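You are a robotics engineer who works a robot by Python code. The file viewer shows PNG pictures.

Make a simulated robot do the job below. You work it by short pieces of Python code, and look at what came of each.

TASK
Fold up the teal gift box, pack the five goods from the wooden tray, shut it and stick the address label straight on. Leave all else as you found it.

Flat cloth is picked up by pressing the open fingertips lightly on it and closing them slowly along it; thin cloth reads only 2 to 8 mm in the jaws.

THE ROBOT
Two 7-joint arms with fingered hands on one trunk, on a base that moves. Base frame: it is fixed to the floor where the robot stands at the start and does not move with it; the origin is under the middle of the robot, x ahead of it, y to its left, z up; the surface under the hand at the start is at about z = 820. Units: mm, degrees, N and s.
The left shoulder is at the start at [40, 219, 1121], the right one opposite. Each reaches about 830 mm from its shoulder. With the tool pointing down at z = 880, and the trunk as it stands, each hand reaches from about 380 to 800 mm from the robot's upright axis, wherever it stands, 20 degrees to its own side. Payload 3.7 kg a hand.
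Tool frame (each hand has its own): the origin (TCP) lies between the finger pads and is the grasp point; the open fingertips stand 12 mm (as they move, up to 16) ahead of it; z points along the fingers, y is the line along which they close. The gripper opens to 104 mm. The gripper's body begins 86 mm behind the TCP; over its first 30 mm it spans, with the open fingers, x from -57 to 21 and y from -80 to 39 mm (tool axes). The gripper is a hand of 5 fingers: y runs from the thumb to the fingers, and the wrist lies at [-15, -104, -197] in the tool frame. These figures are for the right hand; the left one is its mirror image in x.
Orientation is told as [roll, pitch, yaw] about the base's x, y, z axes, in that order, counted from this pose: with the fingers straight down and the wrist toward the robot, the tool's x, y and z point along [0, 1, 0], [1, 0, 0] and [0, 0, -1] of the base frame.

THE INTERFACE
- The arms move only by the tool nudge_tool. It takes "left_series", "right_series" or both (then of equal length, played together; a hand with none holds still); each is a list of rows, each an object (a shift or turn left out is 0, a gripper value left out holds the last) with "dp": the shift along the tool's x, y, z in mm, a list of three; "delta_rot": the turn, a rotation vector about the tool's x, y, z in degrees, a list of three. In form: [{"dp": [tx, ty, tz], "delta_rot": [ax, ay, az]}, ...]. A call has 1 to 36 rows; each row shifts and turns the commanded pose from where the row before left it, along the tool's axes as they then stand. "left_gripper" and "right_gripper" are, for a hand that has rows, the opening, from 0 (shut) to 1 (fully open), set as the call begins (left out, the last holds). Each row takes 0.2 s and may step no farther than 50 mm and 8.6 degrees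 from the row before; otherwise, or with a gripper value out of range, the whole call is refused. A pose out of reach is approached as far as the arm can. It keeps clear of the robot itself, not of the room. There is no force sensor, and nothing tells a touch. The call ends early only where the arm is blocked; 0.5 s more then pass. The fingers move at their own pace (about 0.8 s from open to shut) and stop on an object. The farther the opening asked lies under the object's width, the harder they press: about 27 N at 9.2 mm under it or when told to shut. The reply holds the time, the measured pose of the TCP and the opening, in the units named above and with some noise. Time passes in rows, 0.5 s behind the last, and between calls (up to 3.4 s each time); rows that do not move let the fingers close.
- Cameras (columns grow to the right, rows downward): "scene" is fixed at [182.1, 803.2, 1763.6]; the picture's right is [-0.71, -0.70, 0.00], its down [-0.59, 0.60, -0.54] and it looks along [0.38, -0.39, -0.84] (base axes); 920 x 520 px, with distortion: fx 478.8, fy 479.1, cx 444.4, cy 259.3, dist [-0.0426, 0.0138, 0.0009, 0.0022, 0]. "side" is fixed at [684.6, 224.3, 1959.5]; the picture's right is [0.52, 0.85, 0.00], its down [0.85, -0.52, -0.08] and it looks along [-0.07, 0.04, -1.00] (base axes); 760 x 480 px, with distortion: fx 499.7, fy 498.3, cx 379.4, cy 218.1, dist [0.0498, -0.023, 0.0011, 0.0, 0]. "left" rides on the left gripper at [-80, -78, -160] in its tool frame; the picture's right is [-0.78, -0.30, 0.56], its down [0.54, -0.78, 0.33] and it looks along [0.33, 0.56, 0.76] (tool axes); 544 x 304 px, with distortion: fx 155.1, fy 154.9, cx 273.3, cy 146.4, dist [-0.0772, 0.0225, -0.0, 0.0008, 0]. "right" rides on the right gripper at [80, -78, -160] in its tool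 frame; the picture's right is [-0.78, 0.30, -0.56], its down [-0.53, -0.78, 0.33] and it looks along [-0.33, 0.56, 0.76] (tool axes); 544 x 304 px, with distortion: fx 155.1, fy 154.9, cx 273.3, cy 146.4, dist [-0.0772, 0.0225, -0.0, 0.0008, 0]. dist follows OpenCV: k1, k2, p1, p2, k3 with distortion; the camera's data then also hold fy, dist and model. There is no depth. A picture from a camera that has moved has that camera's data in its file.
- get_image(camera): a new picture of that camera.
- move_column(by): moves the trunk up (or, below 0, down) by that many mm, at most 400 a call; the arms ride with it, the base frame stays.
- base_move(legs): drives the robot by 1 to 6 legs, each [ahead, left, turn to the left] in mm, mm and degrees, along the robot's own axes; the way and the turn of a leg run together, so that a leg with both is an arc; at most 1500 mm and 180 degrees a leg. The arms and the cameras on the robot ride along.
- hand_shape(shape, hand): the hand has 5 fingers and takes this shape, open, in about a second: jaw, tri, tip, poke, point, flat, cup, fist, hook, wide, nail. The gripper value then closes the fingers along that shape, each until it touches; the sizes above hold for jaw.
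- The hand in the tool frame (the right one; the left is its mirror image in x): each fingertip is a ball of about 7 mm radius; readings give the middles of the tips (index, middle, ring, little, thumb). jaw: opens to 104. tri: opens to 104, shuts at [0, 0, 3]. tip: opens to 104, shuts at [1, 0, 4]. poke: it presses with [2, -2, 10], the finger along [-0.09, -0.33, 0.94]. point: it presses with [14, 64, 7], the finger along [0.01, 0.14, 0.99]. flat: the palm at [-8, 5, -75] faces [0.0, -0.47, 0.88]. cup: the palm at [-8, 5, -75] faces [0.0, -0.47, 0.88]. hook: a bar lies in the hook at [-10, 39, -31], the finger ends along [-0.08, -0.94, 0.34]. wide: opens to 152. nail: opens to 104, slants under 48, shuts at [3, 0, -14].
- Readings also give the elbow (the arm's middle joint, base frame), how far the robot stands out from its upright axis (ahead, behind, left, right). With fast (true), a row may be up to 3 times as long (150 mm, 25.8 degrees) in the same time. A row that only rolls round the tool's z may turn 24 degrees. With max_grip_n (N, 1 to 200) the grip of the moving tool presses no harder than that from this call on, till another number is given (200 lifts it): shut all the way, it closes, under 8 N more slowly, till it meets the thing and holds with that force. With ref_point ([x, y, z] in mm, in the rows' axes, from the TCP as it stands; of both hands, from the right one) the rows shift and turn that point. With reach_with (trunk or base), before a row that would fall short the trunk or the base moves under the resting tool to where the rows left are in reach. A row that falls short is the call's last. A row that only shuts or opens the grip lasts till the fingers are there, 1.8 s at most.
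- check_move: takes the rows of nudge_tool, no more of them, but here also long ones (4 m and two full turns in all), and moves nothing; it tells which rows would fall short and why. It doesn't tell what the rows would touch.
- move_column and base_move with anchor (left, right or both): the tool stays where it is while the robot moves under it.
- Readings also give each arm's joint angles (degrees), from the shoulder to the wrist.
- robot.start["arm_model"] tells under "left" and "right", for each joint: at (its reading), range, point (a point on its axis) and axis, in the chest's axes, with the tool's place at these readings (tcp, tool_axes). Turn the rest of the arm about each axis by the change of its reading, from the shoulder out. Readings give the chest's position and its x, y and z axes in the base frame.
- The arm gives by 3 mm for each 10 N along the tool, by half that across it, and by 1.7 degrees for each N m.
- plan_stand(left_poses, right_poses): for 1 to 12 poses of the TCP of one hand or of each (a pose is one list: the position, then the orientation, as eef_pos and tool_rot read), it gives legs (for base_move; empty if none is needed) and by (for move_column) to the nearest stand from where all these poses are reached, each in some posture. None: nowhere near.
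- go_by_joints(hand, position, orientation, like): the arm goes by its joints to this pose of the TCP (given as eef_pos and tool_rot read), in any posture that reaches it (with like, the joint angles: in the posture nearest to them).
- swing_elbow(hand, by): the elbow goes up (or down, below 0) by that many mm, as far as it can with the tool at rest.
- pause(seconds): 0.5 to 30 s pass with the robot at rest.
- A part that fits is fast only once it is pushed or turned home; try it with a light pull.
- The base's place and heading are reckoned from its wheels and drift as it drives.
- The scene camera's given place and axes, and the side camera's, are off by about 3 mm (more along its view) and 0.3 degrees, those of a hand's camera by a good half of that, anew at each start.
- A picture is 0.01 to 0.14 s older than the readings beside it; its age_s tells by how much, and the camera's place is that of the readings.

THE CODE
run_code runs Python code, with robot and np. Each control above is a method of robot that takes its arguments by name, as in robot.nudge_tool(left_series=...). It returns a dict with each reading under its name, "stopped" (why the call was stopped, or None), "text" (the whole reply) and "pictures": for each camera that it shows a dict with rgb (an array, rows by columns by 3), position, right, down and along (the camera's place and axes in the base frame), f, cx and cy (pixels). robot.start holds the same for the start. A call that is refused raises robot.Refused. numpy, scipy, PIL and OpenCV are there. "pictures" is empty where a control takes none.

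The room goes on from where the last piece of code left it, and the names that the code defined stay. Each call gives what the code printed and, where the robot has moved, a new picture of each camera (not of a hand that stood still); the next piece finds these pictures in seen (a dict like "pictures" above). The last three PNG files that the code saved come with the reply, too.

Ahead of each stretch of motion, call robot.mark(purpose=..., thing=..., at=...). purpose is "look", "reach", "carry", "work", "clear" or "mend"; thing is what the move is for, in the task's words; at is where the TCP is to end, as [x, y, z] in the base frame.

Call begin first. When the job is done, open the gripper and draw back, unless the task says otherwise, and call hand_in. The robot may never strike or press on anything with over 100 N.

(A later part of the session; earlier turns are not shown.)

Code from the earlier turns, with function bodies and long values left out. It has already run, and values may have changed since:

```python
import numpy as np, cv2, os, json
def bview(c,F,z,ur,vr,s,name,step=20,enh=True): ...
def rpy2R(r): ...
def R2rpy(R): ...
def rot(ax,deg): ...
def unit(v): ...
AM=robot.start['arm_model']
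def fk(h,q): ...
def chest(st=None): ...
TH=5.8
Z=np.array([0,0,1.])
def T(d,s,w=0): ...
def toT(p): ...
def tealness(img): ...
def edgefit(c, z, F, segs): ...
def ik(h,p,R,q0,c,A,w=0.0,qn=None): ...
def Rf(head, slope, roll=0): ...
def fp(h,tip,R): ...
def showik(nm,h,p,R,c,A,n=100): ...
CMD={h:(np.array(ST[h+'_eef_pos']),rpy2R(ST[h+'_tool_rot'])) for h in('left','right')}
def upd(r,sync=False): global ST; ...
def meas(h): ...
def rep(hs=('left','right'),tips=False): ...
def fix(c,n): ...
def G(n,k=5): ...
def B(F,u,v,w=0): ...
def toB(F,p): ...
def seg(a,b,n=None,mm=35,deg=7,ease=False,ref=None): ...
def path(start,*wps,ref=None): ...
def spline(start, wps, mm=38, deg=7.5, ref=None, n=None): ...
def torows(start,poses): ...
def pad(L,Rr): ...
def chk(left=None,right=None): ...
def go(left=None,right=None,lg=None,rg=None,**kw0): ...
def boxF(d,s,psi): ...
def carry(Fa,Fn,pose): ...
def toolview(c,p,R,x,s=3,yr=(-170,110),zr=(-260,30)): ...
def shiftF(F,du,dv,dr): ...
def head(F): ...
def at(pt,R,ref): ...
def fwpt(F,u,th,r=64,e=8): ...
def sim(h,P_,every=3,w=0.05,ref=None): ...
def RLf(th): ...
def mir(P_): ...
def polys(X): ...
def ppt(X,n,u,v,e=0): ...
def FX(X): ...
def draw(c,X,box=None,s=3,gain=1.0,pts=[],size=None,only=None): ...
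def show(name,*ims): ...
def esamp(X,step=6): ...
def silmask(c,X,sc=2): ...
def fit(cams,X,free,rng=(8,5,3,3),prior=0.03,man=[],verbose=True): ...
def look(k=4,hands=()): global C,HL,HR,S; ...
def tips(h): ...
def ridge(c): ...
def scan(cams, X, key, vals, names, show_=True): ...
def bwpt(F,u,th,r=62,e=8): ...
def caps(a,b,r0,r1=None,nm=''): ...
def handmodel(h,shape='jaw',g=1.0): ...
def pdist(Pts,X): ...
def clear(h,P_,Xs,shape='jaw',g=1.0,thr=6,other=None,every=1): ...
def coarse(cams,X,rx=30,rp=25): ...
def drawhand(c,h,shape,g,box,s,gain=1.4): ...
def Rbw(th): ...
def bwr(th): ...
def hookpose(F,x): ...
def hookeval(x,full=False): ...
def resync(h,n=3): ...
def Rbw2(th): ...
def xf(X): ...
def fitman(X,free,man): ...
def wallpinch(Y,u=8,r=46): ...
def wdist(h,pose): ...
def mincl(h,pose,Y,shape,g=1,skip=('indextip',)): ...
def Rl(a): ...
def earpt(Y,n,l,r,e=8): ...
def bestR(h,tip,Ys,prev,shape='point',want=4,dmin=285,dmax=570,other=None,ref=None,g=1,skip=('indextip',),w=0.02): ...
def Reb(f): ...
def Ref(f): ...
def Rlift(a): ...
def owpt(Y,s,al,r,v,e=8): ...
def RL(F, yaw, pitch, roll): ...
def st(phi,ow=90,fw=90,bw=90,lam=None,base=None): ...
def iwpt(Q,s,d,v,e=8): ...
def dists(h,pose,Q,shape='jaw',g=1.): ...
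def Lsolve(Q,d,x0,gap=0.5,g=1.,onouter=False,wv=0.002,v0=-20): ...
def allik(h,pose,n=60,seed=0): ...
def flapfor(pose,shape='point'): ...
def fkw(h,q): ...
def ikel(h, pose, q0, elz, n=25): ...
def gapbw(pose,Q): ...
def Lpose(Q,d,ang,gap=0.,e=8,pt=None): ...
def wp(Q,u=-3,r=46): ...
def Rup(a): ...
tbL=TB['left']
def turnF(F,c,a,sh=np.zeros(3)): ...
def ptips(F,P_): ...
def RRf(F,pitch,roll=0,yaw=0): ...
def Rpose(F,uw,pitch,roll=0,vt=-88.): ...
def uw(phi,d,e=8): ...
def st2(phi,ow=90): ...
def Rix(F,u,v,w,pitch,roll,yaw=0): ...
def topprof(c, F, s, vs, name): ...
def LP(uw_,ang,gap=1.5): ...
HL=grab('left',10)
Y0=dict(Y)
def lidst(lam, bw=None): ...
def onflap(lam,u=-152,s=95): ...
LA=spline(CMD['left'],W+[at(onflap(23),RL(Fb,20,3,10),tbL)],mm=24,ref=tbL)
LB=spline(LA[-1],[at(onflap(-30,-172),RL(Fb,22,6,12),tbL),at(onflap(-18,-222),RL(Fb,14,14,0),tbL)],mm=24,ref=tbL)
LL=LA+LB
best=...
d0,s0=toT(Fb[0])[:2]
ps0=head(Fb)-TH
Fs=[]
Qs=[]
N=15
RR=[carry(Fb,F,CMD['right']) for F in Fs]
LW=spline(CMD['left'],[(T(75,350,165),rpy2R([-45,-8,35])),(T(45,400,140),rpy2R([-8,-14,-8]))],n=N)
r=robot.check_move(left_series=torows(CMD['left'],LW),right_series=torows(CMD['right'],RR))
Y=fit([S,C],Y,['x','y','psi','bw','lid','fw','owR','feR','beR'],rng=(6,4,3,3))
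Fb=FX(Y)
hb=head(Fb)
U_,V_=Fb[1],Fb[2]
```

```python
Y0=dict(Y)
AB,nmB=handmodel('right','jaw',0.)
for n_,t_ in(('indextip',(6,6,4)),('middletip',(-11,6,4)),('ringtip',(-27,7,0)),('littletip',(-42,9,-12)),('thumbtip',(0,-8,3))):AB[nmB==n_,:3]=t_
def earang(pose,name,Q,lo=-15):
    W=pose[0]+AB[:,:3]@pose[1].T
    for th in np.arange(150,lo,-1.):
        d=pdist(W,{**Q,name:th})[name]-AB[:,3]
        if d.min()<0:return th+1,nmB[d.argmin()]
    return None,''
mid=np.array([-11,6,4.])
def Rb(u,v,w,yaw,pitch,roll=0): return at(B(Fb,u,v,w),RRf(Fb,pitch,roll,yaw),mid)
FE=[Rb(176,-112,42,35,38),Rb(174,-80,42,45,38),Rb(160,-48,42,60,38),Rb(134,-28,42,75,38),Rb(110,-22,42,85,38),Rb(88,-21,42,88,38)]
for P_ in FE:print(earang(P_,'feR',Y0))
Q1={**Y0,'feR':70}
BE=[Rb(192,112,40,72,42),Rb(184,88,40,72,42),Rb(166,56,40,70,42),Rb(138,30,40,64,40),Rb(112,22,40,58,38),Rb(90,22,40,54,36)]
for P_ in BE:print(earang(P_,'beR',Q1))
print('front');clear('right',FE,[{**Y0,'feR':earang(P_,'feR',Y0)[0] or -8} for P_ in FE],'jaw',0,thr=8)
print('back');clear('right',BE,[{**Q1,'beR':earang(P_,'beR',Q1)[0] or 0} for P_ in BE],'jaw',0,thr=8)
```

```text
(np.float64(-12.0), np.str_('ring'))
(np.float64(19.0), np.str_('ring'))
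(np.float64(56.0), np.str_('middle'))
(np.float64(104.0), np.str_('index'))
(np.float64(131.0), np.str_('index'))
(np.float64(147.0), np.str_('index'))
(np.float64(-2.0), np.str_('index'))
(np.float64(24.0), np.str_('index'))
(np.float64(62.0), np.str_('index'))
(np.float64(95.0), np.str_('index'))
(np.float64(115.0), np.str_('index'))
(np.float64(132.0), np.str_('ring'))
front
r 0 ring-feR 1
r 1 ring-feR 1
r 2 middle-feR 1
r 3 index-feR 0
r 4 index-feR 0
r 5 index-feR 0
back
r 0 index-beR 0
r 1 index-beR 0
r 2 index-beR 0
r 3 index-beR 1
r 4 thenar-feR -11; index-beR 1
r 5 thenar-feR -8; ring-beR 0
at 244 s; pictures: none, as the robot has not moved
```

```python
def earpose(name,th,l,w,yaw,pitch,Q,gap=0.):
    sg=-1 if name[0]=='f' else 1;a=np.radians(th);dv=np.array([np.cos(a),-sg*np.sin(a)]);nv=np.array([np.sin(a),sg*np.cos(a)]);c=np.array([122.5,sg*78])+l*dv
    Qe={**Q,name:th};e=40.
    for _ in range(40):
        P_=Rb(*(c+e*nv),w,yaw,pitch);W=P_[0]+AB[:,:3]@P_[1].T;d=pdist(W,Qe)[name]-AB[:,3]
        if abs(d.min()-gap)<.1:break
        e-=(d.min()-gap)*.9
    k=d.argmin();q=toB(Fb,W[k]);return P_,nmB[k],round((q[:2]-[122.5,sg*78])@dv),round(q[2])
FE=[];QF=[]
for th,yaw in((-8,35),(15,42),(40,50),(65,60),(90,70),(110,78),(125,84),(137,88)):
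    r=earpose('feR',th,52+(8 if th>100 else 0),40,yaw,52,Y0,gap=8 if th<0 else 0);FE.append(r[0]);QF.append({**Y0,'feR':th});print(th,r[1:],np.round(toB(Fb,r[0][0])))
BE=[];QB_=[]
for th,yaw in((0,84),(22,82),(45,78),(70,72),(92,66),(110,60),(125,56),(137,54)):
    r=earpose('beR',th,54+(8 if th>100 else 0),40,yaw,50,Q1,gap=8 if th<=0 else 0);BE.append(r[0]);QB_.append({**Q1,'beR':th});print(th,r[1:],np.round(toB(Fb,r[0][0])))
MID=spline(FE[-1],[Rb(150,-12,42,86,51),Rb(205,45,42,85,50),Rb(212,100,41,84,50),BE[0]],mm=32)
print('front');clear('right',FE,QF,'jaw',0,thr=8)
print('mid');clear('right',MID,[{**Y0,'feR':a} for a in(115,85,70)]+[Q1]*9,'jaw',0,thr=6)
print('back');clear('right',BE,QB_,'jaw',0,thr=8)
p0,R0=CMD['right']
RT=spline(CMD['right'],[(p0+Z*52-V_*4,R0),(B(Fb,30,-125,112),RRf(Fb,22,0,14)),(B(Fb,150,-135,70),RRf(Fb,45,0,30)),FE[0]],mm=30)
Rhold=rpy2R([0,-4,hb-20]);phold=B(Fb,-45,-4,4)
LT=spline(CMD['left'],[(B(Fb,-210,-130,150),rpy2R([-4,-12,hb+2])),(B(Fb,-70,-25,125),rpy2R([0,-6,hb-16])),(phold+Z*70,Rhold),(phold+Z*10,Rhold)],n=len(RT)+2)
RT=RT+[RT[-1]]*2
print('transit',len(RT));clear('right',RT,Y0,'jaw',0.3,thr=6,other=(LT,'jaw',.85));clear('left',LT,Y0,'jaw',.85,thr=6)
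sim('right',RT+FE+MID+BE,every=4,w=0);sim('left',LT,every=3,w=0)
```

```text
-8 (np.str_('littletip'), 82, 52) [ 165. -124.   38.]
15 (np.str_('ring'), 68, 49) [173. -90.  38.]
40 (np.str_('middle'), 52, 46) [166. -64.  38.]
65 (np.str_('index'), 35, 46) [153. -48.  38.]
90 (np.str_('index'), 36, 46) [139. -39.  38.]
110 (np.str_('index'), 45, 46) [123. -28.  38.]
125 (np.str_('index'), 47, 46) [110. -29.  38.]
137 (np.str_('index'), 44, 76) [100. -32.  38.]
0 (np.str_('index'), 55, 81) [182. 108.  38.]
22 (np.str_('index'), 61, 76) [190.  75.  38.]
45 (np.str_('index'), 66, 71) [184.  47.  38.]
70 (np.str_('index'), 70, 71) [163.  22.  38.]
92 (np.str_('index'), 70, 46) [137.  11.  38.]
110 (np.str_('middle'), 62, 46) [109.   4.  38.]
125 (np.str_('middle'), 62, 46) [92. 10. 38.]
137 (np.str_('ring'), 45, 49) [81. 18. 38.]
front
r 1 ringtip-feR -0
r 2 middletip-feR -1
r 3 indextip-feR -0
r 4 indextip-feR -0
r 5 indextip-feR -0
r 6 indextip-feR -0
r 7 index-feR 0
mid
r 6 index-beR 1
back
r 0 index-beR 8
r 1 index-beR 0
r 2 index-beR 0
r 3 index-beR 0
r 4 thumb-feR 2; indextip-beR -0
r 5 thenar-feR -11; middletip-beR -0
r 6 thenar-feR -18; middletip-beR -1
r 7 thenar-feR -14; ringtip-beR -0
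transit 14
r 11 littletip-feR -1
r 12 littletip-feR -1
r 13 littletip-feR -1
l 13 thumbtip-fl -3; thumbtip-table -1
0 [  71   -9  -90   75   35 -103  110] 0.0 elbow [ -79. -109.  286.] pt [ 69. 140.  75.]
4 [  80   -5 -105  105   35 -115  127] 0.2 elbow [ -63. -132.  329.] pt [ -1. 102. 111.]
8 [  96  -23 -142  128   45 -115  172] 20.6 elbow [-84. -44. 403.] pt [-78.  22.  93.]
12 [  74  -23 -147  131   17 -115  172] 223.4 elbow [-100.  -45.  292.] pt [-93. -32.  38.]
16 [  67   32 -147  120  -56 -101  128] 0.2 elbow [-127. -340.  266.] pt [-42. -64.  38.]
20 [  80   39 -147  103  -85  -62  159] 0.2 elbow [-125. -369.  328.] pt [ 17. -34.  38.]
24 [  81   52 -147  102 -102  -58  170] 0.2 elbow [-175. -423.  341.] pt [   0. -107.   40.]
28 [  85   51 -147   84 -108  -63  172] 72.5 elbow [-165. -417.  353.] pt [  74. -185.   39.]
32 [  81   52 -146   98  -96  -58  170] 0.0 elbow [-174. -423.  342.] pt [  43. -137.   38.]
36 [  67   39 -128  109  -55  -70  130] 0.0 elbow [-141. -366.  277.] pt [ 59. -39.  38.]
37 [  66   37 -126  107  -52  -71  129] 0.0 elbow [-135. -356.  273.] pt [ 72. -33.  38.]
0 [ 12  79 -20 113  75 -36  12] 0.0 elbow [-338.  570.  327.] pt [ 61. 375. 144.]
3 [ 32  59 -29 110  68 -56   4] 0.0 elbow [-264.  526.  252.] pt [ 96. 292. 150.]
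6 [ 42  45 -38 108  60 -64   5] 0.0 elbow [-203.  476.  227.] pt [107. 203. 144.]
9 [ 48  32 -47 100  56 -68   1] 0.0 elbow [-154.  415.  215.] pt [114. 116. 124.]
12 [ 45  26 -52  90  53 -60  -6] 0.0 elbow [-156.  384.  190.] pt [119.  86.  44.]
13 [ 43  25 -52  87  53 -56  -8] 0.0 elbow [-163.  380.  181.] pt [119.  86.  14.]
at 244 s; pictures: none, as the robot has not moved
```

```python
c,A_=chest()
def fam(h,pose,n=40):
    c,A=chest();rg=np.random.default_rng(1);lo,hi=np.array(AM[h]['range']).T;out=[]
    for i in range(n):
        q,e,el=ik(h,*pose,lo+(hi-lo)*rg.random(7),c,A,0.0)
        if e<1 and q[5]<5:out.append((q,el,np.min(np.minimum(q-lo,hi-q))))
    out.sort(key=lambda t:t[1][2])
    print(' wd',round(wdist(h,pose)))
    for q,el,m in out[::max(1,len(out)//4)]:print('  ',np.round(q).astype(int),np.round(toT(el)),round(m))
for nm_,P_ in(('fe0',earpose('feR',-8,52,40,62,42,Y0,gap=8)[0]),('fe3',FE[3]),('fe7',FE[7]),('be0',BE[0]),('be7',BE[7])):
    print(nm_);fam('right',P_)
```

```text
fe0
 wd 290
   [-43 -23   6 131  67 -50 -88] [-557.  -56.  162.] 0
   [170 130 122 131 -66 -36  87] [-400. -409.  173.] 0
   [  31   54 -104  131  -66  -61  102] [-273. -423.  213.] 13
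   [  46   50 -121  131  -64  -70  107] [-225. -411.  230.] 13
fe3
 wd 354
   [-25 -18  13 117  81 -48 -92] [-484.  -87.  106.] 5
   [-22  29 -22 117  46   4 -30] [-459. -325.  121.] 27
   [ 23  55 -84 117 -80 -48 121] [-294. -428.  209.] 27
   [  46   53 -112  117  -75  -63  125] [-230. -422.  242.] 27
fe7
 wd 424
   [ -4  -4  11 100  84 -68 -84] [-377. -159.   72.] 19
   [  21   49  -61  100 -164  -20 -154] [-283. -406.  186.] 0
   [  32   52  -76  100 -141  -24 -172] [-256. -415.  212.] 0
   [  52   52 -103  100 -116  -34  171] [-209. -416.  255.] 1
   [  68   47 -125  100 -102  -46  165] [-166. -400.  291.] 7
be0
 wd 495
   [ 15   1  32  80  80 -85 -86] [-273. -197.   87.] 24
   [ 21  -7  46  80  67 -96 -89] [-243. -156.  100.] 16
   [  36   57  -70   80 -164  -39 -139] [-256. -435.  241.] 0
   [  47   58  -86   80 -150  -41 -148] [-238. -438.  264.] 14
be7
 wd 396
   [-10   4 -12 107  50 -13 -48] [-410. -196.   74.] 27
   [ -6  18 -25 107 -26  -9  39] [-384. -267.   84.] 37
   [  4  31 -42 107 -61 -21  87] [-340. -328.  111.] 37
   [ 44  44 -96 107 -60 -54 116] [-205. -383.  212.] 37
   [  55   42 -110  107  -57  -62  122] [-174. -376.  239.] 37
at 244 s; pictures: none, as the robot has not moved
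```

```python
def jawpts(g):
    return np.array([5.8,6.5+52.5*g,3.5]),np.array([-11,6.5+52.7*g,3.8]),np.array([0,-7.8-51.5*g,2.3])
def stR(al,phi,base): return {**base,'owR':al,'brR':phi/2,'iwR':phi/2,'feR':min(90,max(70,al+3)),'beR':min(90,max(70,al+3))}
def rollposes(Q,yawl=68,yawr=84,v0=-4):
    F=FX(Q);out=[]
    ix,md,th=jawpts(0.7)
    for al,p in((-6,72),(12,72),(30,70),(50,67),(70,64),(90,62)):
        out.append(at(iwpt(stR(al,0,Q),1,50,v0+10),RRf(F,p,0,yawl+(yawr-8-yawl)*max(al,0)/90),md))
    for phi,p,g in((45,52,.7),(90,38,.7),(120,24,.55),(150,14,.33),(180,12,0)):
        out.append(at(iwpt(stR(90,phi,Q),1,52,v0+10),RRf(F,p,0,yawr),jawpts(g)[1]))
    return out
def whole(Q,start,pf=40,pb=40,yf=(55,72),yb=(66,52)):
    global Fb
    keep=Fb;Fb=FX(Q)
    fe=[earpose('feR',th,54,38,yf[0]+(yf[1]-yf[0])*(th+8)/145,pf,Q,gap=8 if th<0 else 0)[0] for th in(-8,40,90,137)]
    be=[earpose('beR',th,56,38,yb[0]+(yb[1]-yb[0])*th/137,pb,{**Q,'feR':70},gap=8 if th<=0 else 0)[0] for th in(0,45,92,137)]
    tr=[(start[0]+Z*52,start[1]),(B(Fb,40,-110,112),RRf(Fb,12,0,28)),(B(Fb,150,-135,75),RRf(Fb,30,0,50))]
    md_=[Rb(205,45,42,68,pb)];rp=rollposes(Q)
    pre=[Rb(230,10,60,62,50),Rb(335,0,20,66,68),Rb(315,0,-25,68,72)];Fb=keep
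    return tr,fe,md_,be,pre,rp
def quick(h,P_):
    r=robot.check_move(**{h+'_series':torows(CMD[h],P_)});return r['text'].split('\n')[0][:210]
for dpsi in(0,-14):
    F=turnF(Fb,np.r_[CMD['right'][0][:2],820],dpsi,T(0,0)-T(0,0));F=(F[0]+(T(105,45)-F[0])*[1,1,0]*(dpsi!=0),F[1],F[2]);Q={**Y0,'x':F[0][0],'y':F[0][1],'psi':head(F)}
    s_=carry(Fb,F,CMD['right']);parts=whole(Q,s_);P_=[s_]+sum(parts,[])
    print(dpsi,[len(p) for p in parts],quick('right',P_))
    print([round(wdist('right',p)) for p in P_])
```

```text
0 [3, 4, 1, 4, 3, 11] every row is in reach
[513, 501, 336, 239, 285, 307, 337, 361, 369, 427, 372, 350, 373, 346, 457, 510, 534, 497, 454, 412, 384, 377, 382, 376, 372, 377, 379]
-14 [3, 4, 1, 4, 3, 11] right hand would fall short: row 5, 6, 7, 8, 9, 10 (row 5: joint 2, 3, 6 at its end (1 is at the shoulder); short by 38.0 mm and 10.0 degrees; another posture of the arm reaches the last pose; with reach_with t
[561, 549, 392, 281, 313, 300, 318, 341, 316, 366, 326, 330, 366, 304, 409, 469, 499, 458, 412, 367, 339, 337, 337, 337, 336, 344, 345]
at 247 s; pictures: scene, side
```

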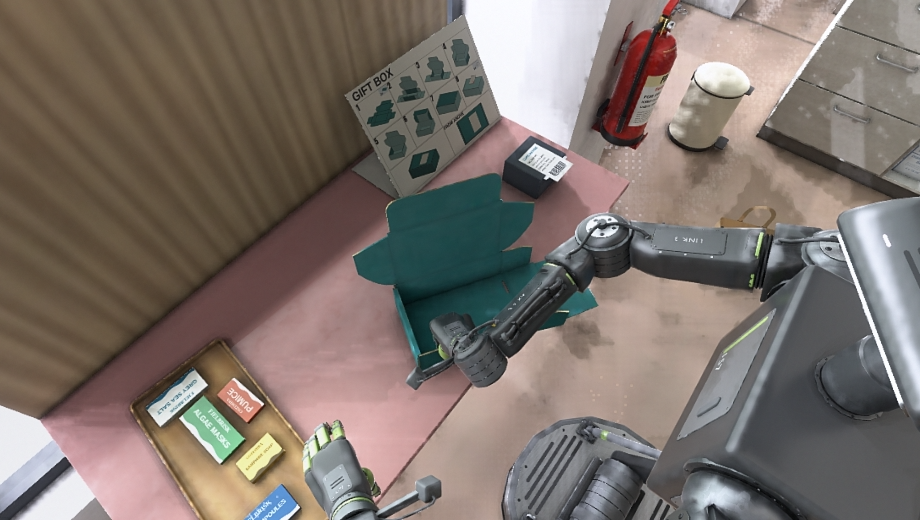

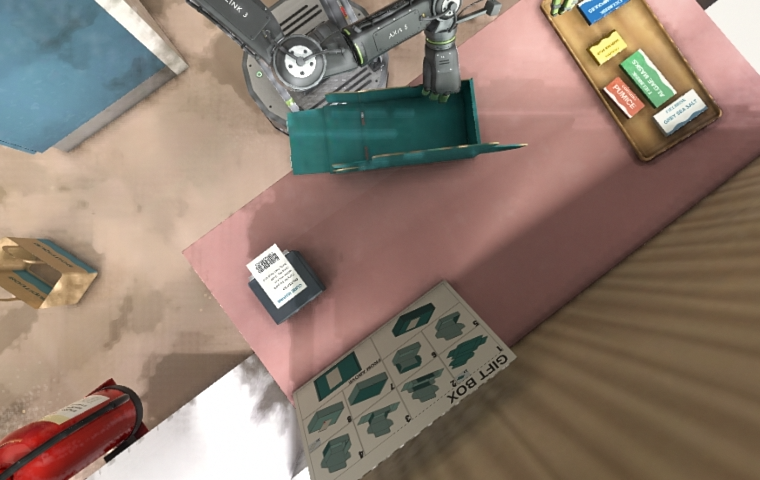

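```python
FE=[];QF=[]
for th in(-8,15,40,65,90,110,125,136):
    r=earpose('feR',th,54 if th>60 else 46,30,55+17*(th+8)/145,43,Y0,gap=7 if th<0 else 0);FE.append(r[0]);QF.append({**Y0,'feR':th});print(th,r[1:],np.round(toB(Fb,r[0][0])))
clear('right',FE,QF,'jaw',0,thr=8)
p0,R0=CMD['right']
RT=spline(CMD['right'],[(p0+Z*50,RRf(Fb,1,0,5)),(B(Fb,40,-92,108),RRf(Fb,6,0,36)),(B(Fb,150,-128,80),RRf(Fb,28,0,55)),FE[0]],mm=28)
Rhold=rpy2R([0,-4,hb-20]);phold=B(Fb,-45,-4,4)
LT=spline(CMD['left'],[(B(Fb,-215,-130,148),rpy2R([-4,-12,hb+2])),(B(Fb,-70,-25,125),rpy2R([0,-6,hb-16])),(phold+Z*70,Rhold),(phold+Z*14,Rhold)],n=len(RT))
LT=[CMD['left']]*2+LT+[(phold+Z*5,Rhold),(phold,Rhold)];RT=RT+[RT[-1]]*4
print('transit',len(RT),[round(wdist('right',p)) for p in RT]);clear('right',RT,Y0,'jaw',0.3,thr=6,other=(LT,'jaw',.85));clear('left',LT[:-3],Y0,'jaw',.85,thr=6)
r=robot.check_move(left_series=torows(CMD['left'],LT+[LT[-1]]*8),right_series=torows(CMD['right'],RT+FE));print(r['text'][:250])
print(max(np.linalg.norm(x['delta_rot']) for x in torows(CMD['right'],RT+FE)),max(np.linalg.norm(x['dp']) for x in torows(CMD['left'],LT)))
```

```text
-8 (np.str_('little'), 68, 72) [ 162. -139.   29.]
15 (np.str_('little'), 76, 67) [ 173. -103.   29.]
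40 (np.str_('ring'), 62, 71) [168. -73.  29.]
65 (np.str_('index'), 34, 76) [157. -47.  29.]
90 (np.str_('index'), 37, 76) [144. -37.  29.]
110 (np.str_('index'), 40, 76) [130. -32.  29.]
125 (np.str_('index'), 44, 76) [117. -31.  29.]
136 (np.str_('index'), 47, 76) [107. -32.  29.]
r 0 little-feR 7
r 1 little-feR 0
r 2 ring-feR 0
r 3 index-feR 0
r 4 index-feR 0
r 5 index-feR 0
r 6 index-feR 0
r 7 index-feR 0
transit 17 [504, 493, 464, 425, 388, 352, 313, 279, 251, 232, 234, 262, 304, 304, 304, 304, 304]
r 11 littletip-feR 1
r 12 little-feR 4
r 13 little-feR 4
r 14 little-feR 4
r 15 little-feR 4
r 16 little-feR 4
every row is in reach
left fingertips at the last pose, as now bent (base frame): [[526.0, 452.0, 827.0], [539.0, 463.0, 825.0], [550.0, 474.0, 829.0], [560.0, 487.0, 849.0], [448.0, 539.0, 818.0]]
right fingertips at the last pose, as now bent (base
7.459992334464092 32.188954999885944
at 249 s; pictures: scene, side
```

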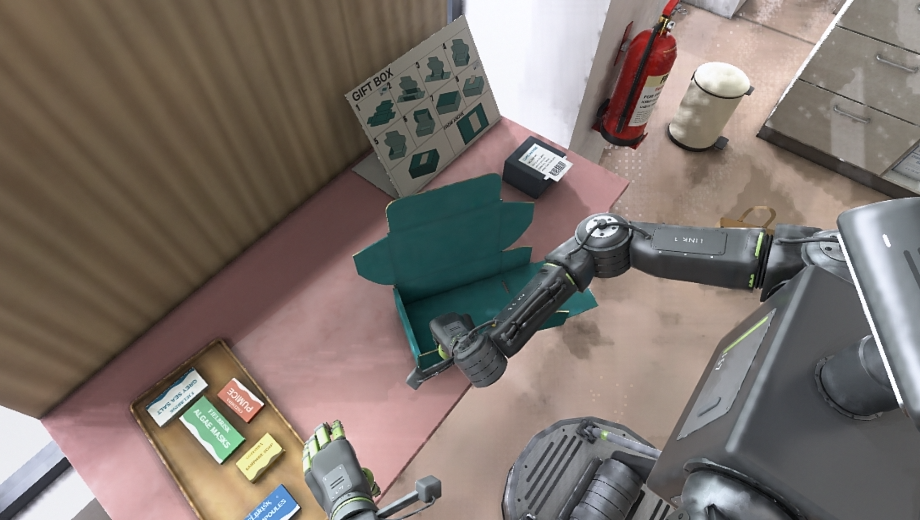

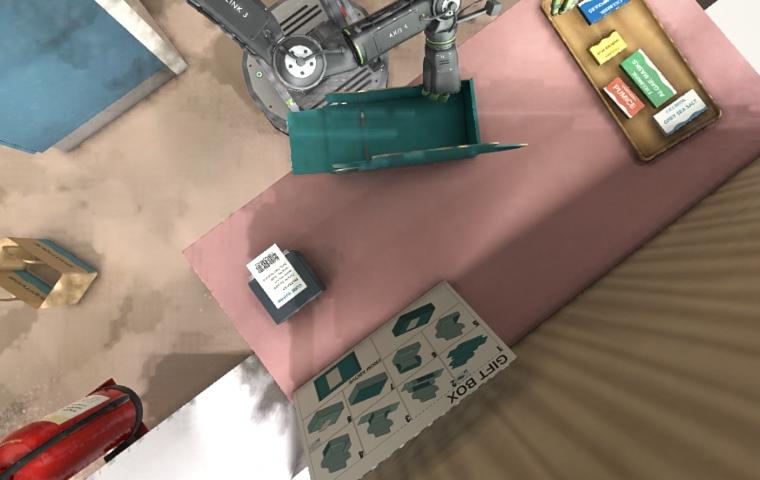

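```python
pre=(FE[0][0]-V_*9,FE[0][1])
RT=spline(CMD['right'],[(p0+Z*50,RRf(Fb,1,0,5)),(B(Fb,40,-84,104),RRf(Fb,4,0,38)),(B(Fb,152,-130,72),RRf(Fb,26,0,58)),pre],mm=28)
Rhold=rpy2R([0,-0.8,hb-20]);phold=B(Fb,-45,-4,4)
LT=spline(CMD['left'],[(B(Fb,-215,-130,148),rpy2R([-4,-12,hb+2])),(B(Fb,-70,-22,122),rpy2R([0,-5,hb-16])),(phold+Z*70,Rhold),(phold+Z*14,Rhold)],n=len(RT))
LT=[CMD['left']]*1+LT+[(phold+Z*5,Rhold),(phold,Rhold)];RT=[RT[0]]*0+RT+[RT[-1]]*3
clear('right',RT,Y0,'jaw',0.3,thr=6,other=(LT,'jaw',.85));clear('left',LT[:-3],Y0,'jaw',.85,thr=6)
r=robot.check_move(left_series=torows(CMD['left'],LT+[LT[-1]]*8),right_series=torows(CMD['right'],RT+FE));print(r['text'][:100])
assert 'every row' in r['text']
robot.mark(purpose='reach',thing='floor and front right ear of the gift box',at=[float(x) for x in pre[0]])
go(LT,RT,lg=0.85,rg=0.3)
rep(tips=True);look(2)
Y=fit([S,C],Y,['x','y','psi','bw','lid','fw'],rng=(6,4,3,3))
Fn=FX(Y);assert np.linalg.norm(Fn[0]-Fb[0])<6 and abs(head(Fn)-hb)<2.5
FE=[carry(Fb,Fn,p) for p in FE];Fb=Fn;hb=head(Fb);U_,V_=Fb[1],Fb[2]
robot.mark(purpose='work',thing='front right ear of the gift box',at=[float(x) for x in FE[-1][0]])
go(right=spline(CMD['right'],FE[1:],mm=22),rg=0.0)
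rep(tips=True);look(3,('left','right'))
Y=fit([S,C],{**Y,'feR':133},['x','y','psi','bw','lid','fw'],rng=(4,3,3))
Y['feR']=scan([S,C,HL,HR],Y,'feR',np.arange(100,150,2),['feR'])
show('a.png',draw(S,Y,size=560,gain=1.4),draw(C,Y,size=560,gain=1.4))
show('b.png',draw(HL,Y,box=[200,20,500,260],size=600,gain=1.8),draw(HR,Y,box=[150,60,400,280],size=600,gain=1.8))
```

```text
r 8 middletip-fw 5
r 9 ringtip-fw 3; ringtip-feR 4
r 10 ringtip-feR 1
r 11 littletip-feR 5
every row is in reach
left fingertips at the last pose, as now bent (base frame): [[526.0, 452.0, 82
t 255.1 stopped None
left [491.7 494.1 835. ] [0.2, -1.6, -45.4] err [ 2.3 -3.  11. ] [-0.4 -0.7  0. ] w 88.1 q [ 45  24 -54  85  53 -59  -7]
   tips [[-5.8, 50.6, 3.7], [10.9, 52.5, 3.6], [27.8, 51.7, 0.0], [42.5, 50.5, -15.8], [-0.4, -54.2, 1.9]]
right [270.7 373.5 865.4] [-1.5, -46.7, 31.2] err [-0.2  1.4 16.6] [ 1.  -3.7  0.6] w 32.9 q [  46   40 -126  129  -65  -87  105]
   tips [[5.6, 23.2, 3.6], [-11.2, 23.4, 4.4], [-28.2, 48.3, 0.0], [-42.4, 24.8, -11.7], [0.0, -24.2, 3.7]]
{'x': (475.0, 0.1), 'y': (450.2, 0.1), 'psi': (-29.6, 0.0), 'bw': (86.3, 0.2), 'lid': (-0.6, 0.3), 'fw': (84.2, 0.2)} n [251, 331] med 0.26 table [99.5 40.3]
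Traceback (most recent call last):
  File "code117", line 14, in <module>
    Fn=FX(Y);assert np.linalg.norm(Fn[0]-Fb[0])<6 and abs(head(Fn)-hb)<2.5
                    ^^^^^^^^^^^^^^^^^^^^^^^^^^^^^^^^^^^^^^^^^^^^^^^^^^^^^^
AssertionError
at 255 s; pictures: scene, right, left, side
```

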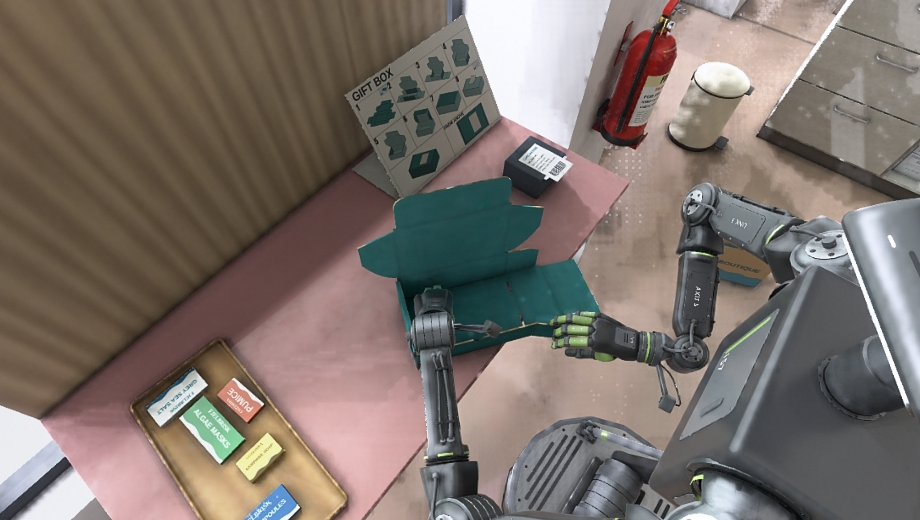

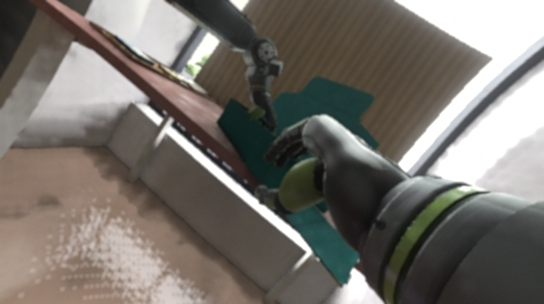

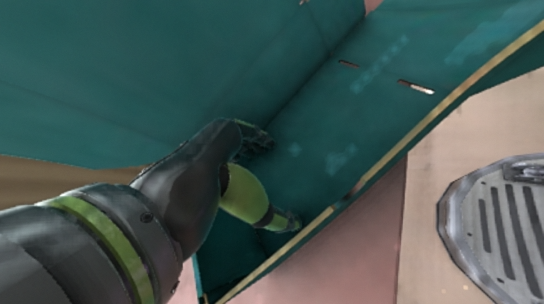

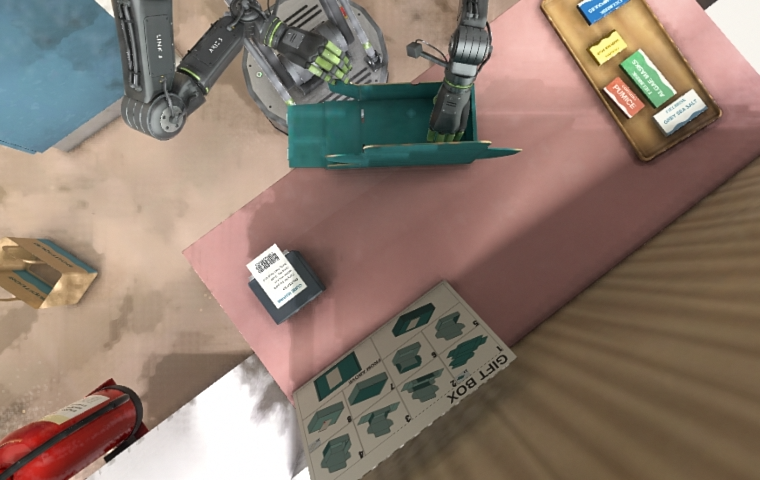

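```python
look(3,('left','right'))
Fb=FX(Y);hb=head(Fb);U_,V_=Fb[1],Fb[2]
Y['feR']=scan([S,C,HL],Y,'feR',np.arange(-40,10,2),['feR'])
tr=tips('right');print([np.round(toB(Fb,t)) for t in tr]);print(np.round(pdist(np.array(tr),Y)['feR']-7,1))
show('a.png',draw(S,Y,box=[280,30,400,130],size=600,gain=1.5,pts=tr),draw(C,Y,box=[510,285,630,385],size=600,gain=1.6,pts=tr))
show('b.png',draw(HR,Y,box=[200,80,380,260],size=700,gain=2,pts=tr))
```

```text
feR -16 per cam [np.int64(-16), np.int64(-24), np.int64(0)]
[array([ 149., -135.,   60.]), array([ 157., -120.,   60.]), array([153., -99.,  81.]), array([181., -99.,  72.]), array([ 180., -146.,   25.])]
[34.  17.6 -1.7 -4.5 39.2]
at 255 s; pictures: a.png, b.png
```

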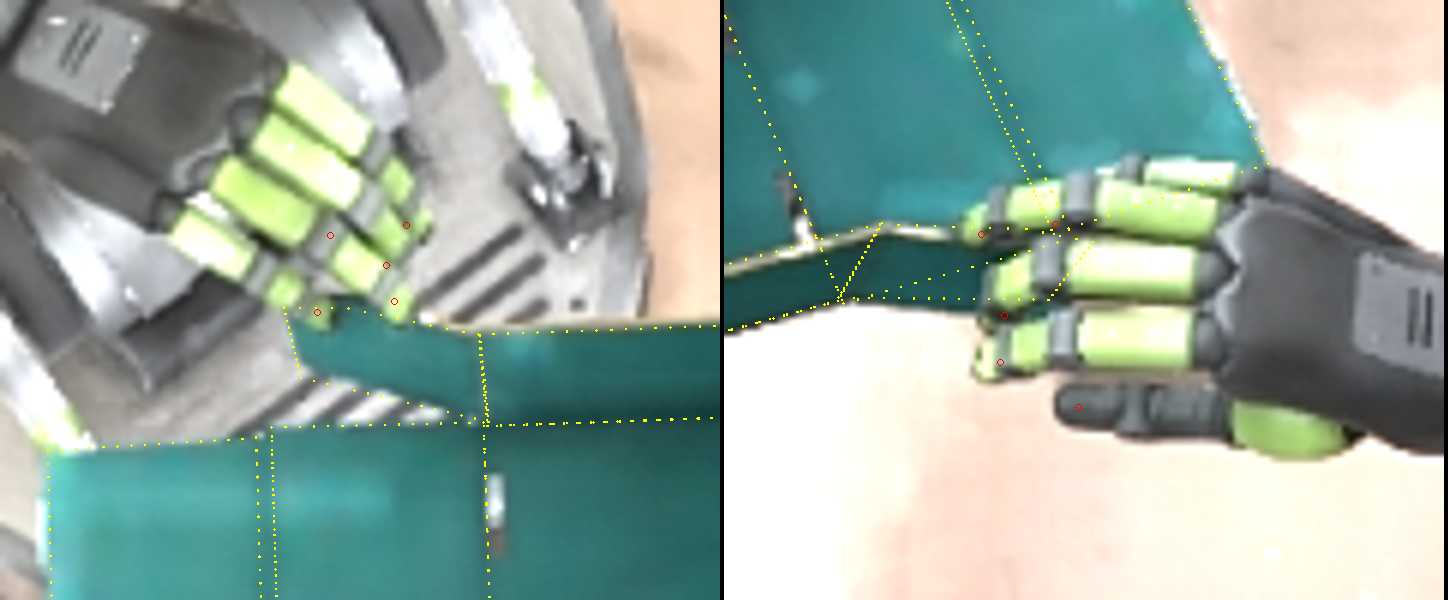

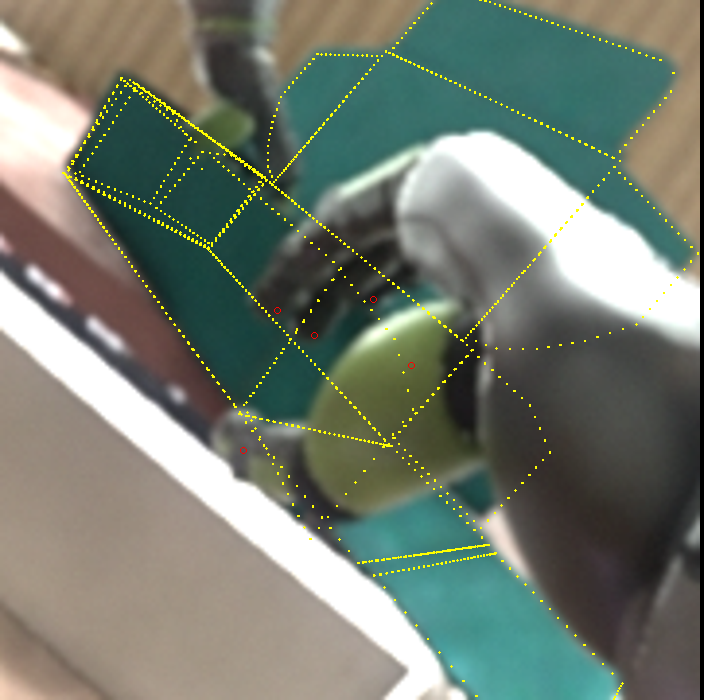

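```python
Y0=dict(Y)
FE=[];QF=[]
for th in(-18,10,38,65,90,110,125,136):
    r=earpose('feR',th,54 if th>60 else 44,30,55+17*(th+8)/145,43,Y0,gap=8 if th<0 else 0);FE.append(r[0]);QF.append({**Y0,'feR':th});print(th,r[1:],np.round(toB(Fb,r[0][0])))
p0,R0=CMD['right'];print(np.round(toB(Fb,p0)))
F1=[(p0+Z*18,R0),(p0+Z*36-V_*3,R0),(p0+Z*40-V_*20,R0),(B(Fb,165,-168,55),FE[0][1])]
F2=spline(F1[-1],[(FE[0][0]-V_*4,FE[0][1])]+FE[1:],mm=22)
clear('right',F1[1:],Y0,'jaw',.3,thr=12);clear('right',F2[:3],Y0,'jaw',.1,thr=12)
print([round(wdist('right',p)) for p in F1+F2]);print(quick('right',F1+F2))
```

```text
-18 (np.str_('little'), 61, 77) [ 147. -156.   29.]
10 (np.str_('little'), 73, 67) [ 172. -117.   29.]
38 (np.str_('ring'), 60, 77) [172. -81.  29.]
65 (np.str_('index'), 34, 81) [161. -49.  29.]
90 (np.str_('index'), 36, 81) [144. -37.  29.]
110 (np.str_('index'), 40, 81) [127. -33.  29.]
125 (np.str_('index'), 44, 81) [113. -33.  29.]
136 (np.str_('index'), 47, 81) [103. -37.  29.]
[ 169. -139.   29.]
r 0 ringtip-feR 2
r 1 little-feR 4
r 2 littletip-feR -5
[286, 269, 264, 283, 304, 311, 306, 304, 308, 316, 327, 341, 354, 363]
every row is in reach
at 255 s; pictures: scene, side
```

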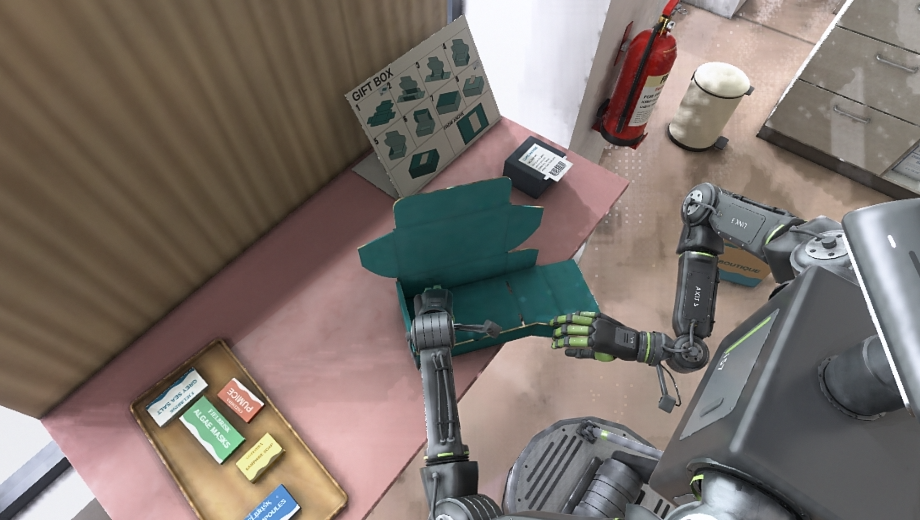

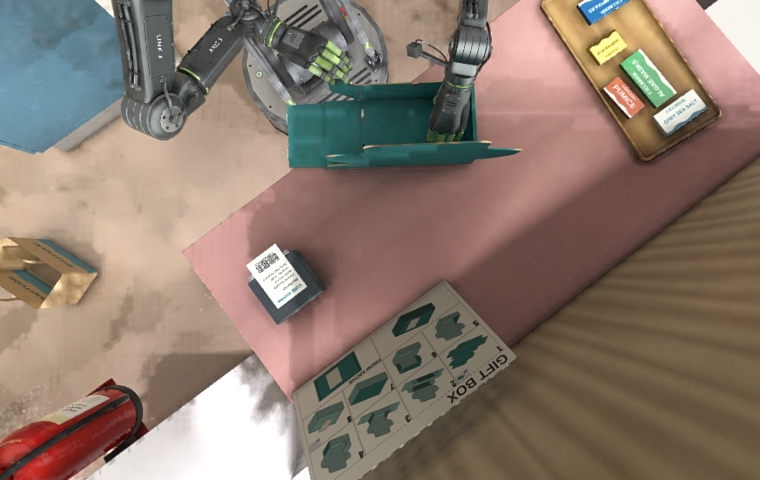

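```python
FE=[];QF=[]
for th in(-18,10,38,65,90,110,125,136):
    r=earpose('feR',th,54 if th>60 else 44,30,56+16*(th+8)/145,43+9*min(1,(th+18)/100),Y0,gap=14 if th<0 else 0);FE.append(r[0]);QF.append({**Y0,'feR':th});print(th,r[1:],np.round(toB(Fb,r[0][0])))
F1=[(p0+Z*20,R0),(p0+Z*43-V_*2,R0),(p0+Z*46-V_*22,R0),(B(Fb,160,-176,58),FE[0][1])]
F2=spline(F1[-1],FE,mm=22)
clear('right',F1[1:],Y0,'jaw',.3,thr=8);clear('right',F2[:2],Y0,'jaw',.1,thr=8);clear('right',FE[3:],QF[3:],'jaw',0,thr=5)
t_=quick('right',F1+F2);print(t_);assert 'every row' in t_
robot.mark(purpose='mend',thing='front right ear of the gift box',at=[float(x) for x in F1[-1][0]])
go(right=F1);rep(('right',),tips=True)
assert abs(meas('right')[0]-CMD['right'][0]).max()<4
robot.mark(purpose='work',thing='front right ear of the gift box',at=[float(x) for x in F2[-1][0]])
go(right=F2,rg=0.0)
rep(tips=True);look(3,('left','right'))
Y=fit([S,C],{**Y,'feR':133},['x','y','psi','bw','lid','fw'],rng=(4,3,3))
Y['feR']=scan([S,C,HL,HR],Y,'feR',np.arange(100,150,2),['feR'])
show('a.png',draw(S,Y,size=460,gain=1.4),draw(C,Y,size=460,gain=1.4))
show('b.png',draw(HL,Y,box=[260,0,544,200],size=500,gain=1.8),draw(HR,Y,box=[150,60,400,280],size=500,gain=1.8))
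```

```text
-18 (np.str_('little'), 60, 77) [ 145. -162.   29.]
10 (np.str_('little'), 74, 66) [ 172. -117.   29.]
38 (np.str_('ring'), 61, 71) [169. -79.  28.]
65 (np.str_('middle'), 54, 36) [156. -46.  28.]
90 (np.str_('index'), 38, 36) [139. -37.  28.]
110 (np.str_('index'), 41, 36) [124. -34.  28.]
125 (np.str_('indextip'), 44, 30) [111. -35.  28.]
136 (np.str_('indextip'), 47, 30) [102. -38.  28.]
r 0 ringtip-feR 5
r 0 middletip-feR -0
r 1 indextip-feR -0
r 2 indextip-feR -0
r 3 indextip-feR -0
r 4 indextip-feR -0
every row is in reach
t 257.3 stopped None
right [242.4 398.5 876.7] [0.0, -43.4, 25.4] err [-0.5  0.4 -1.3] [ 0.2 -0.4  0.1] w 30.8 q [  37   33 -120  133  -62  -95   93]
   tips [[5.6, 23.2, 3.6], [-11.2, 23.4, 4.4], [-26.5, 22.4, 0.9], [-42.4, 24.8, -11.7], [-0.4, -23.6, 3.2]]
t 260.0 stopped None
left [491.  493.3 833.4] [-0.2, -1.0, -45.6] err [ 1.6 -3.8  9.4] [-0.3  0.  -0.2] w 88.1 q [ 45  24 -54  85  53 -59  -7]
   tips [[-5.4, 50.4, 3.9], [11.2, 49.3, 2.6], [27.8, 51.7, 0.0], [42.5, 50.5, -15.8], [0.3, -52.6, 2.6]]
right [391.8 379.8 848.2] [0.2, -52.1, 42.3] err [-0.2 -0.7  0.5] [0.2 0.  0.2] w 0.1 q [  57   45 -120  110  -73  -59  132]
   tips [[5.8, 5.0, 4.1], [-10.8, 4.1, 3.4], [-27.0, 3.3, 0.1], [-42.0, 5.8, -11.9], [-1.4, 0.7, 0.9]]
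{'x': (475.4, 0.1), 'y': (450.5, 0.1), 'psi': (-29.6, 0.0), 'bw': (85.8, 0.2), 'lid': (-0.4, 0.3), 'fw': (84.9, 0.2)} n [253, 331] med 0.26 table [100.   40.6]
feR 136 per cam [np.int64(136), np.int64(138), np.int64(104), np.int64(148)]
at 260 s; pictures: scene, right, side, a.png, b.png
```

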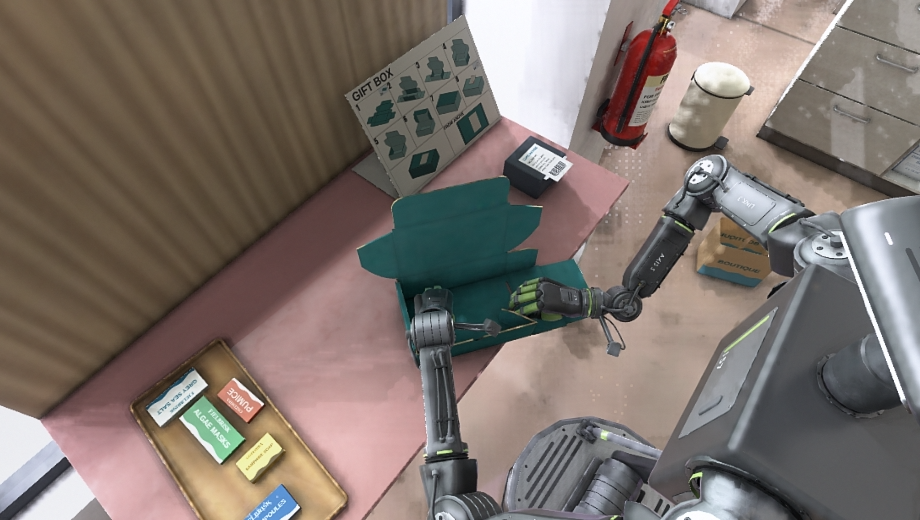

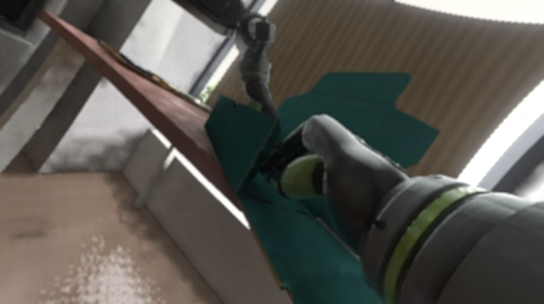

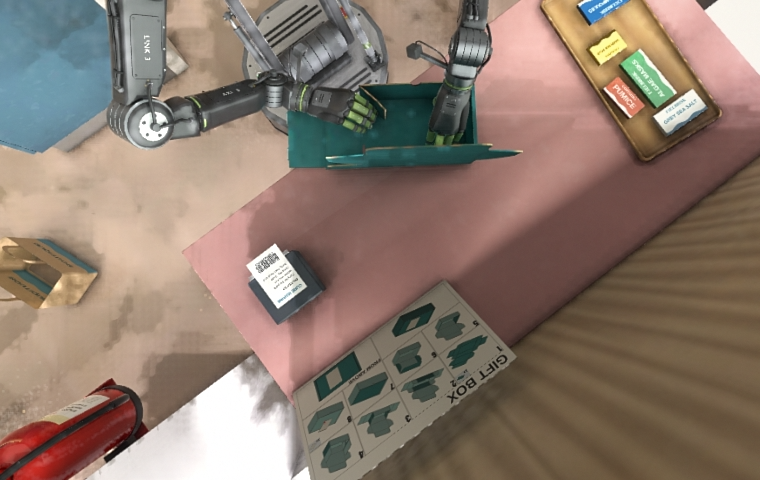

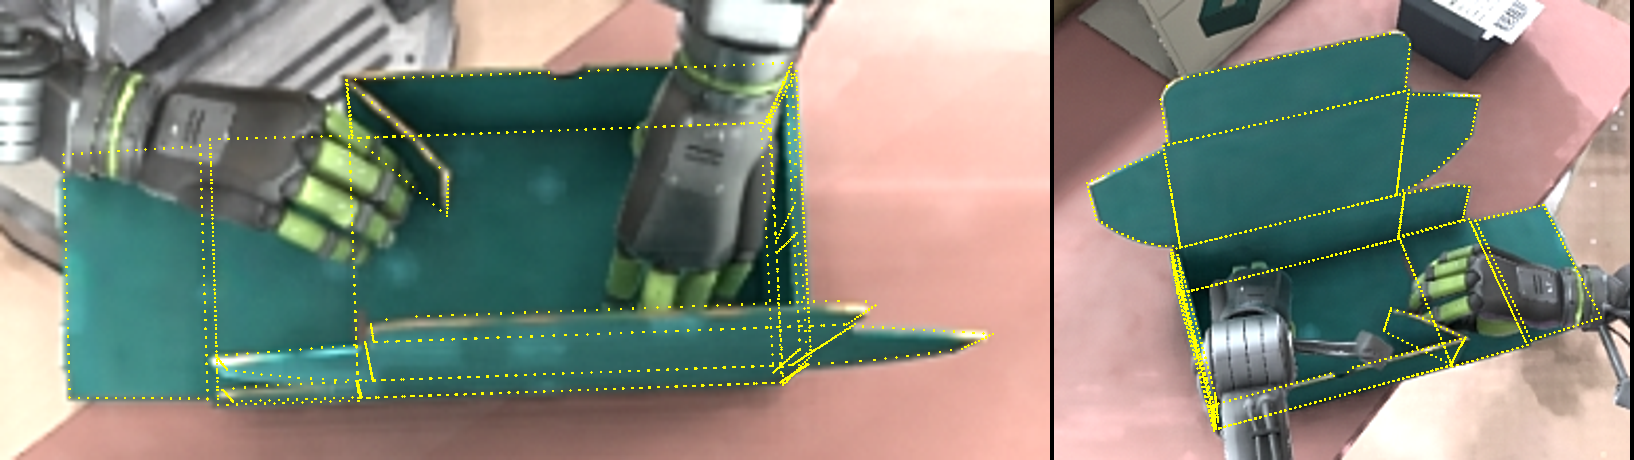

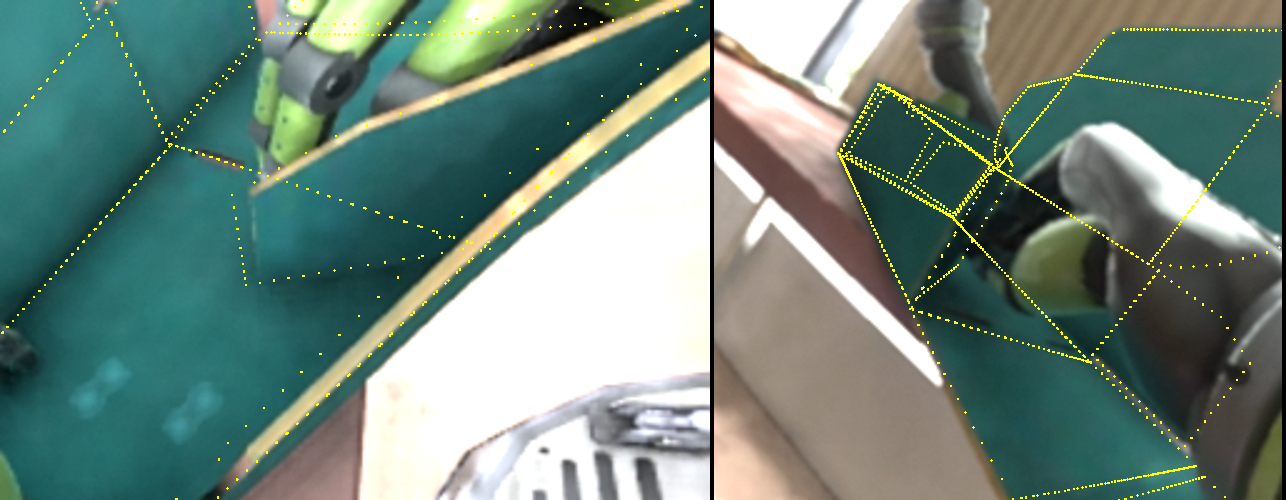

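```python
Y0=dict(Y);Fb=FX(Y);hb=head(Fb);U_,V_=Fb[1],Fb[2]
P141=earpose('feR',142,54,30,72,52,Y0)[0]
Q1={**Y0,'feR':70}
BE=[];QB_=[]
for th in(0,24,48,72,94,112,128,141):
    r=earpose('beR',th,56,30,70-16*th/141,50,Q1,gap=12 if th<=0 else 0);BE.append(r[0]);QB_.append({**Q1,'beR':th});print(th,r[1:],np.round(toB(Fb,r[0][0])))
MID=spline(P141,[Rb(150,-14,32,72,52),Rb(208,38,33,71,51),Rb(216,98,32,70,50),BE[0]],mm=32)
print('mid');clear('right',MID,[{**Y0,'feR':a} for a in(115,85,70)]+[Q1]*9,'jaw',0,thr=10)
print('back');clear('right',BE,QB_,'jaw',0,thr=8)
print([round(wdist('right',p)) for p in MID+BE]);print(quick('right',[P141]+MID+BE))
```

```text
0 (np.str_('index'), 59, 84) [181. 113.  28.]
24 (np.str_('index'), 60, 76) [190.  74.  28.]
48 (np.str_('index'), 67, 71) [183.  43.  28.]
72 (np.str_('index'), 72, 71) [162.  19.  28.]
94 (np.str_('index'), 71, 36) [135.   8.  28.]
112 (np.str_('index'), 73, 36) [111.   9.  28.]
128 (np.str_('middle'), 56, 36) [93. 16. 28.]
141 (np.str_('ring'), 39, 39) [83. 23. 28.]
mid
r 0 indextip-feR 6
r 6 index-beR 1
back
r 1 index-beR 0
r 2 index-beR 0
r 3 index-beR 0
r 4 thumb-feR -2; indextip-beR -0
r 5 thenar-feR -11; indextip-beR -0
r 6 thenar-feR -15; middletip-beR -1
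r 7 thenar-feR -14; ringtip-beR -0
[378, 374, 376, 383, 395, 412, 430, 444, 444, 410, 388, 375, 375, 383, 392, 399]
every row is in reach
at 260 s; pictures: scene, side
```

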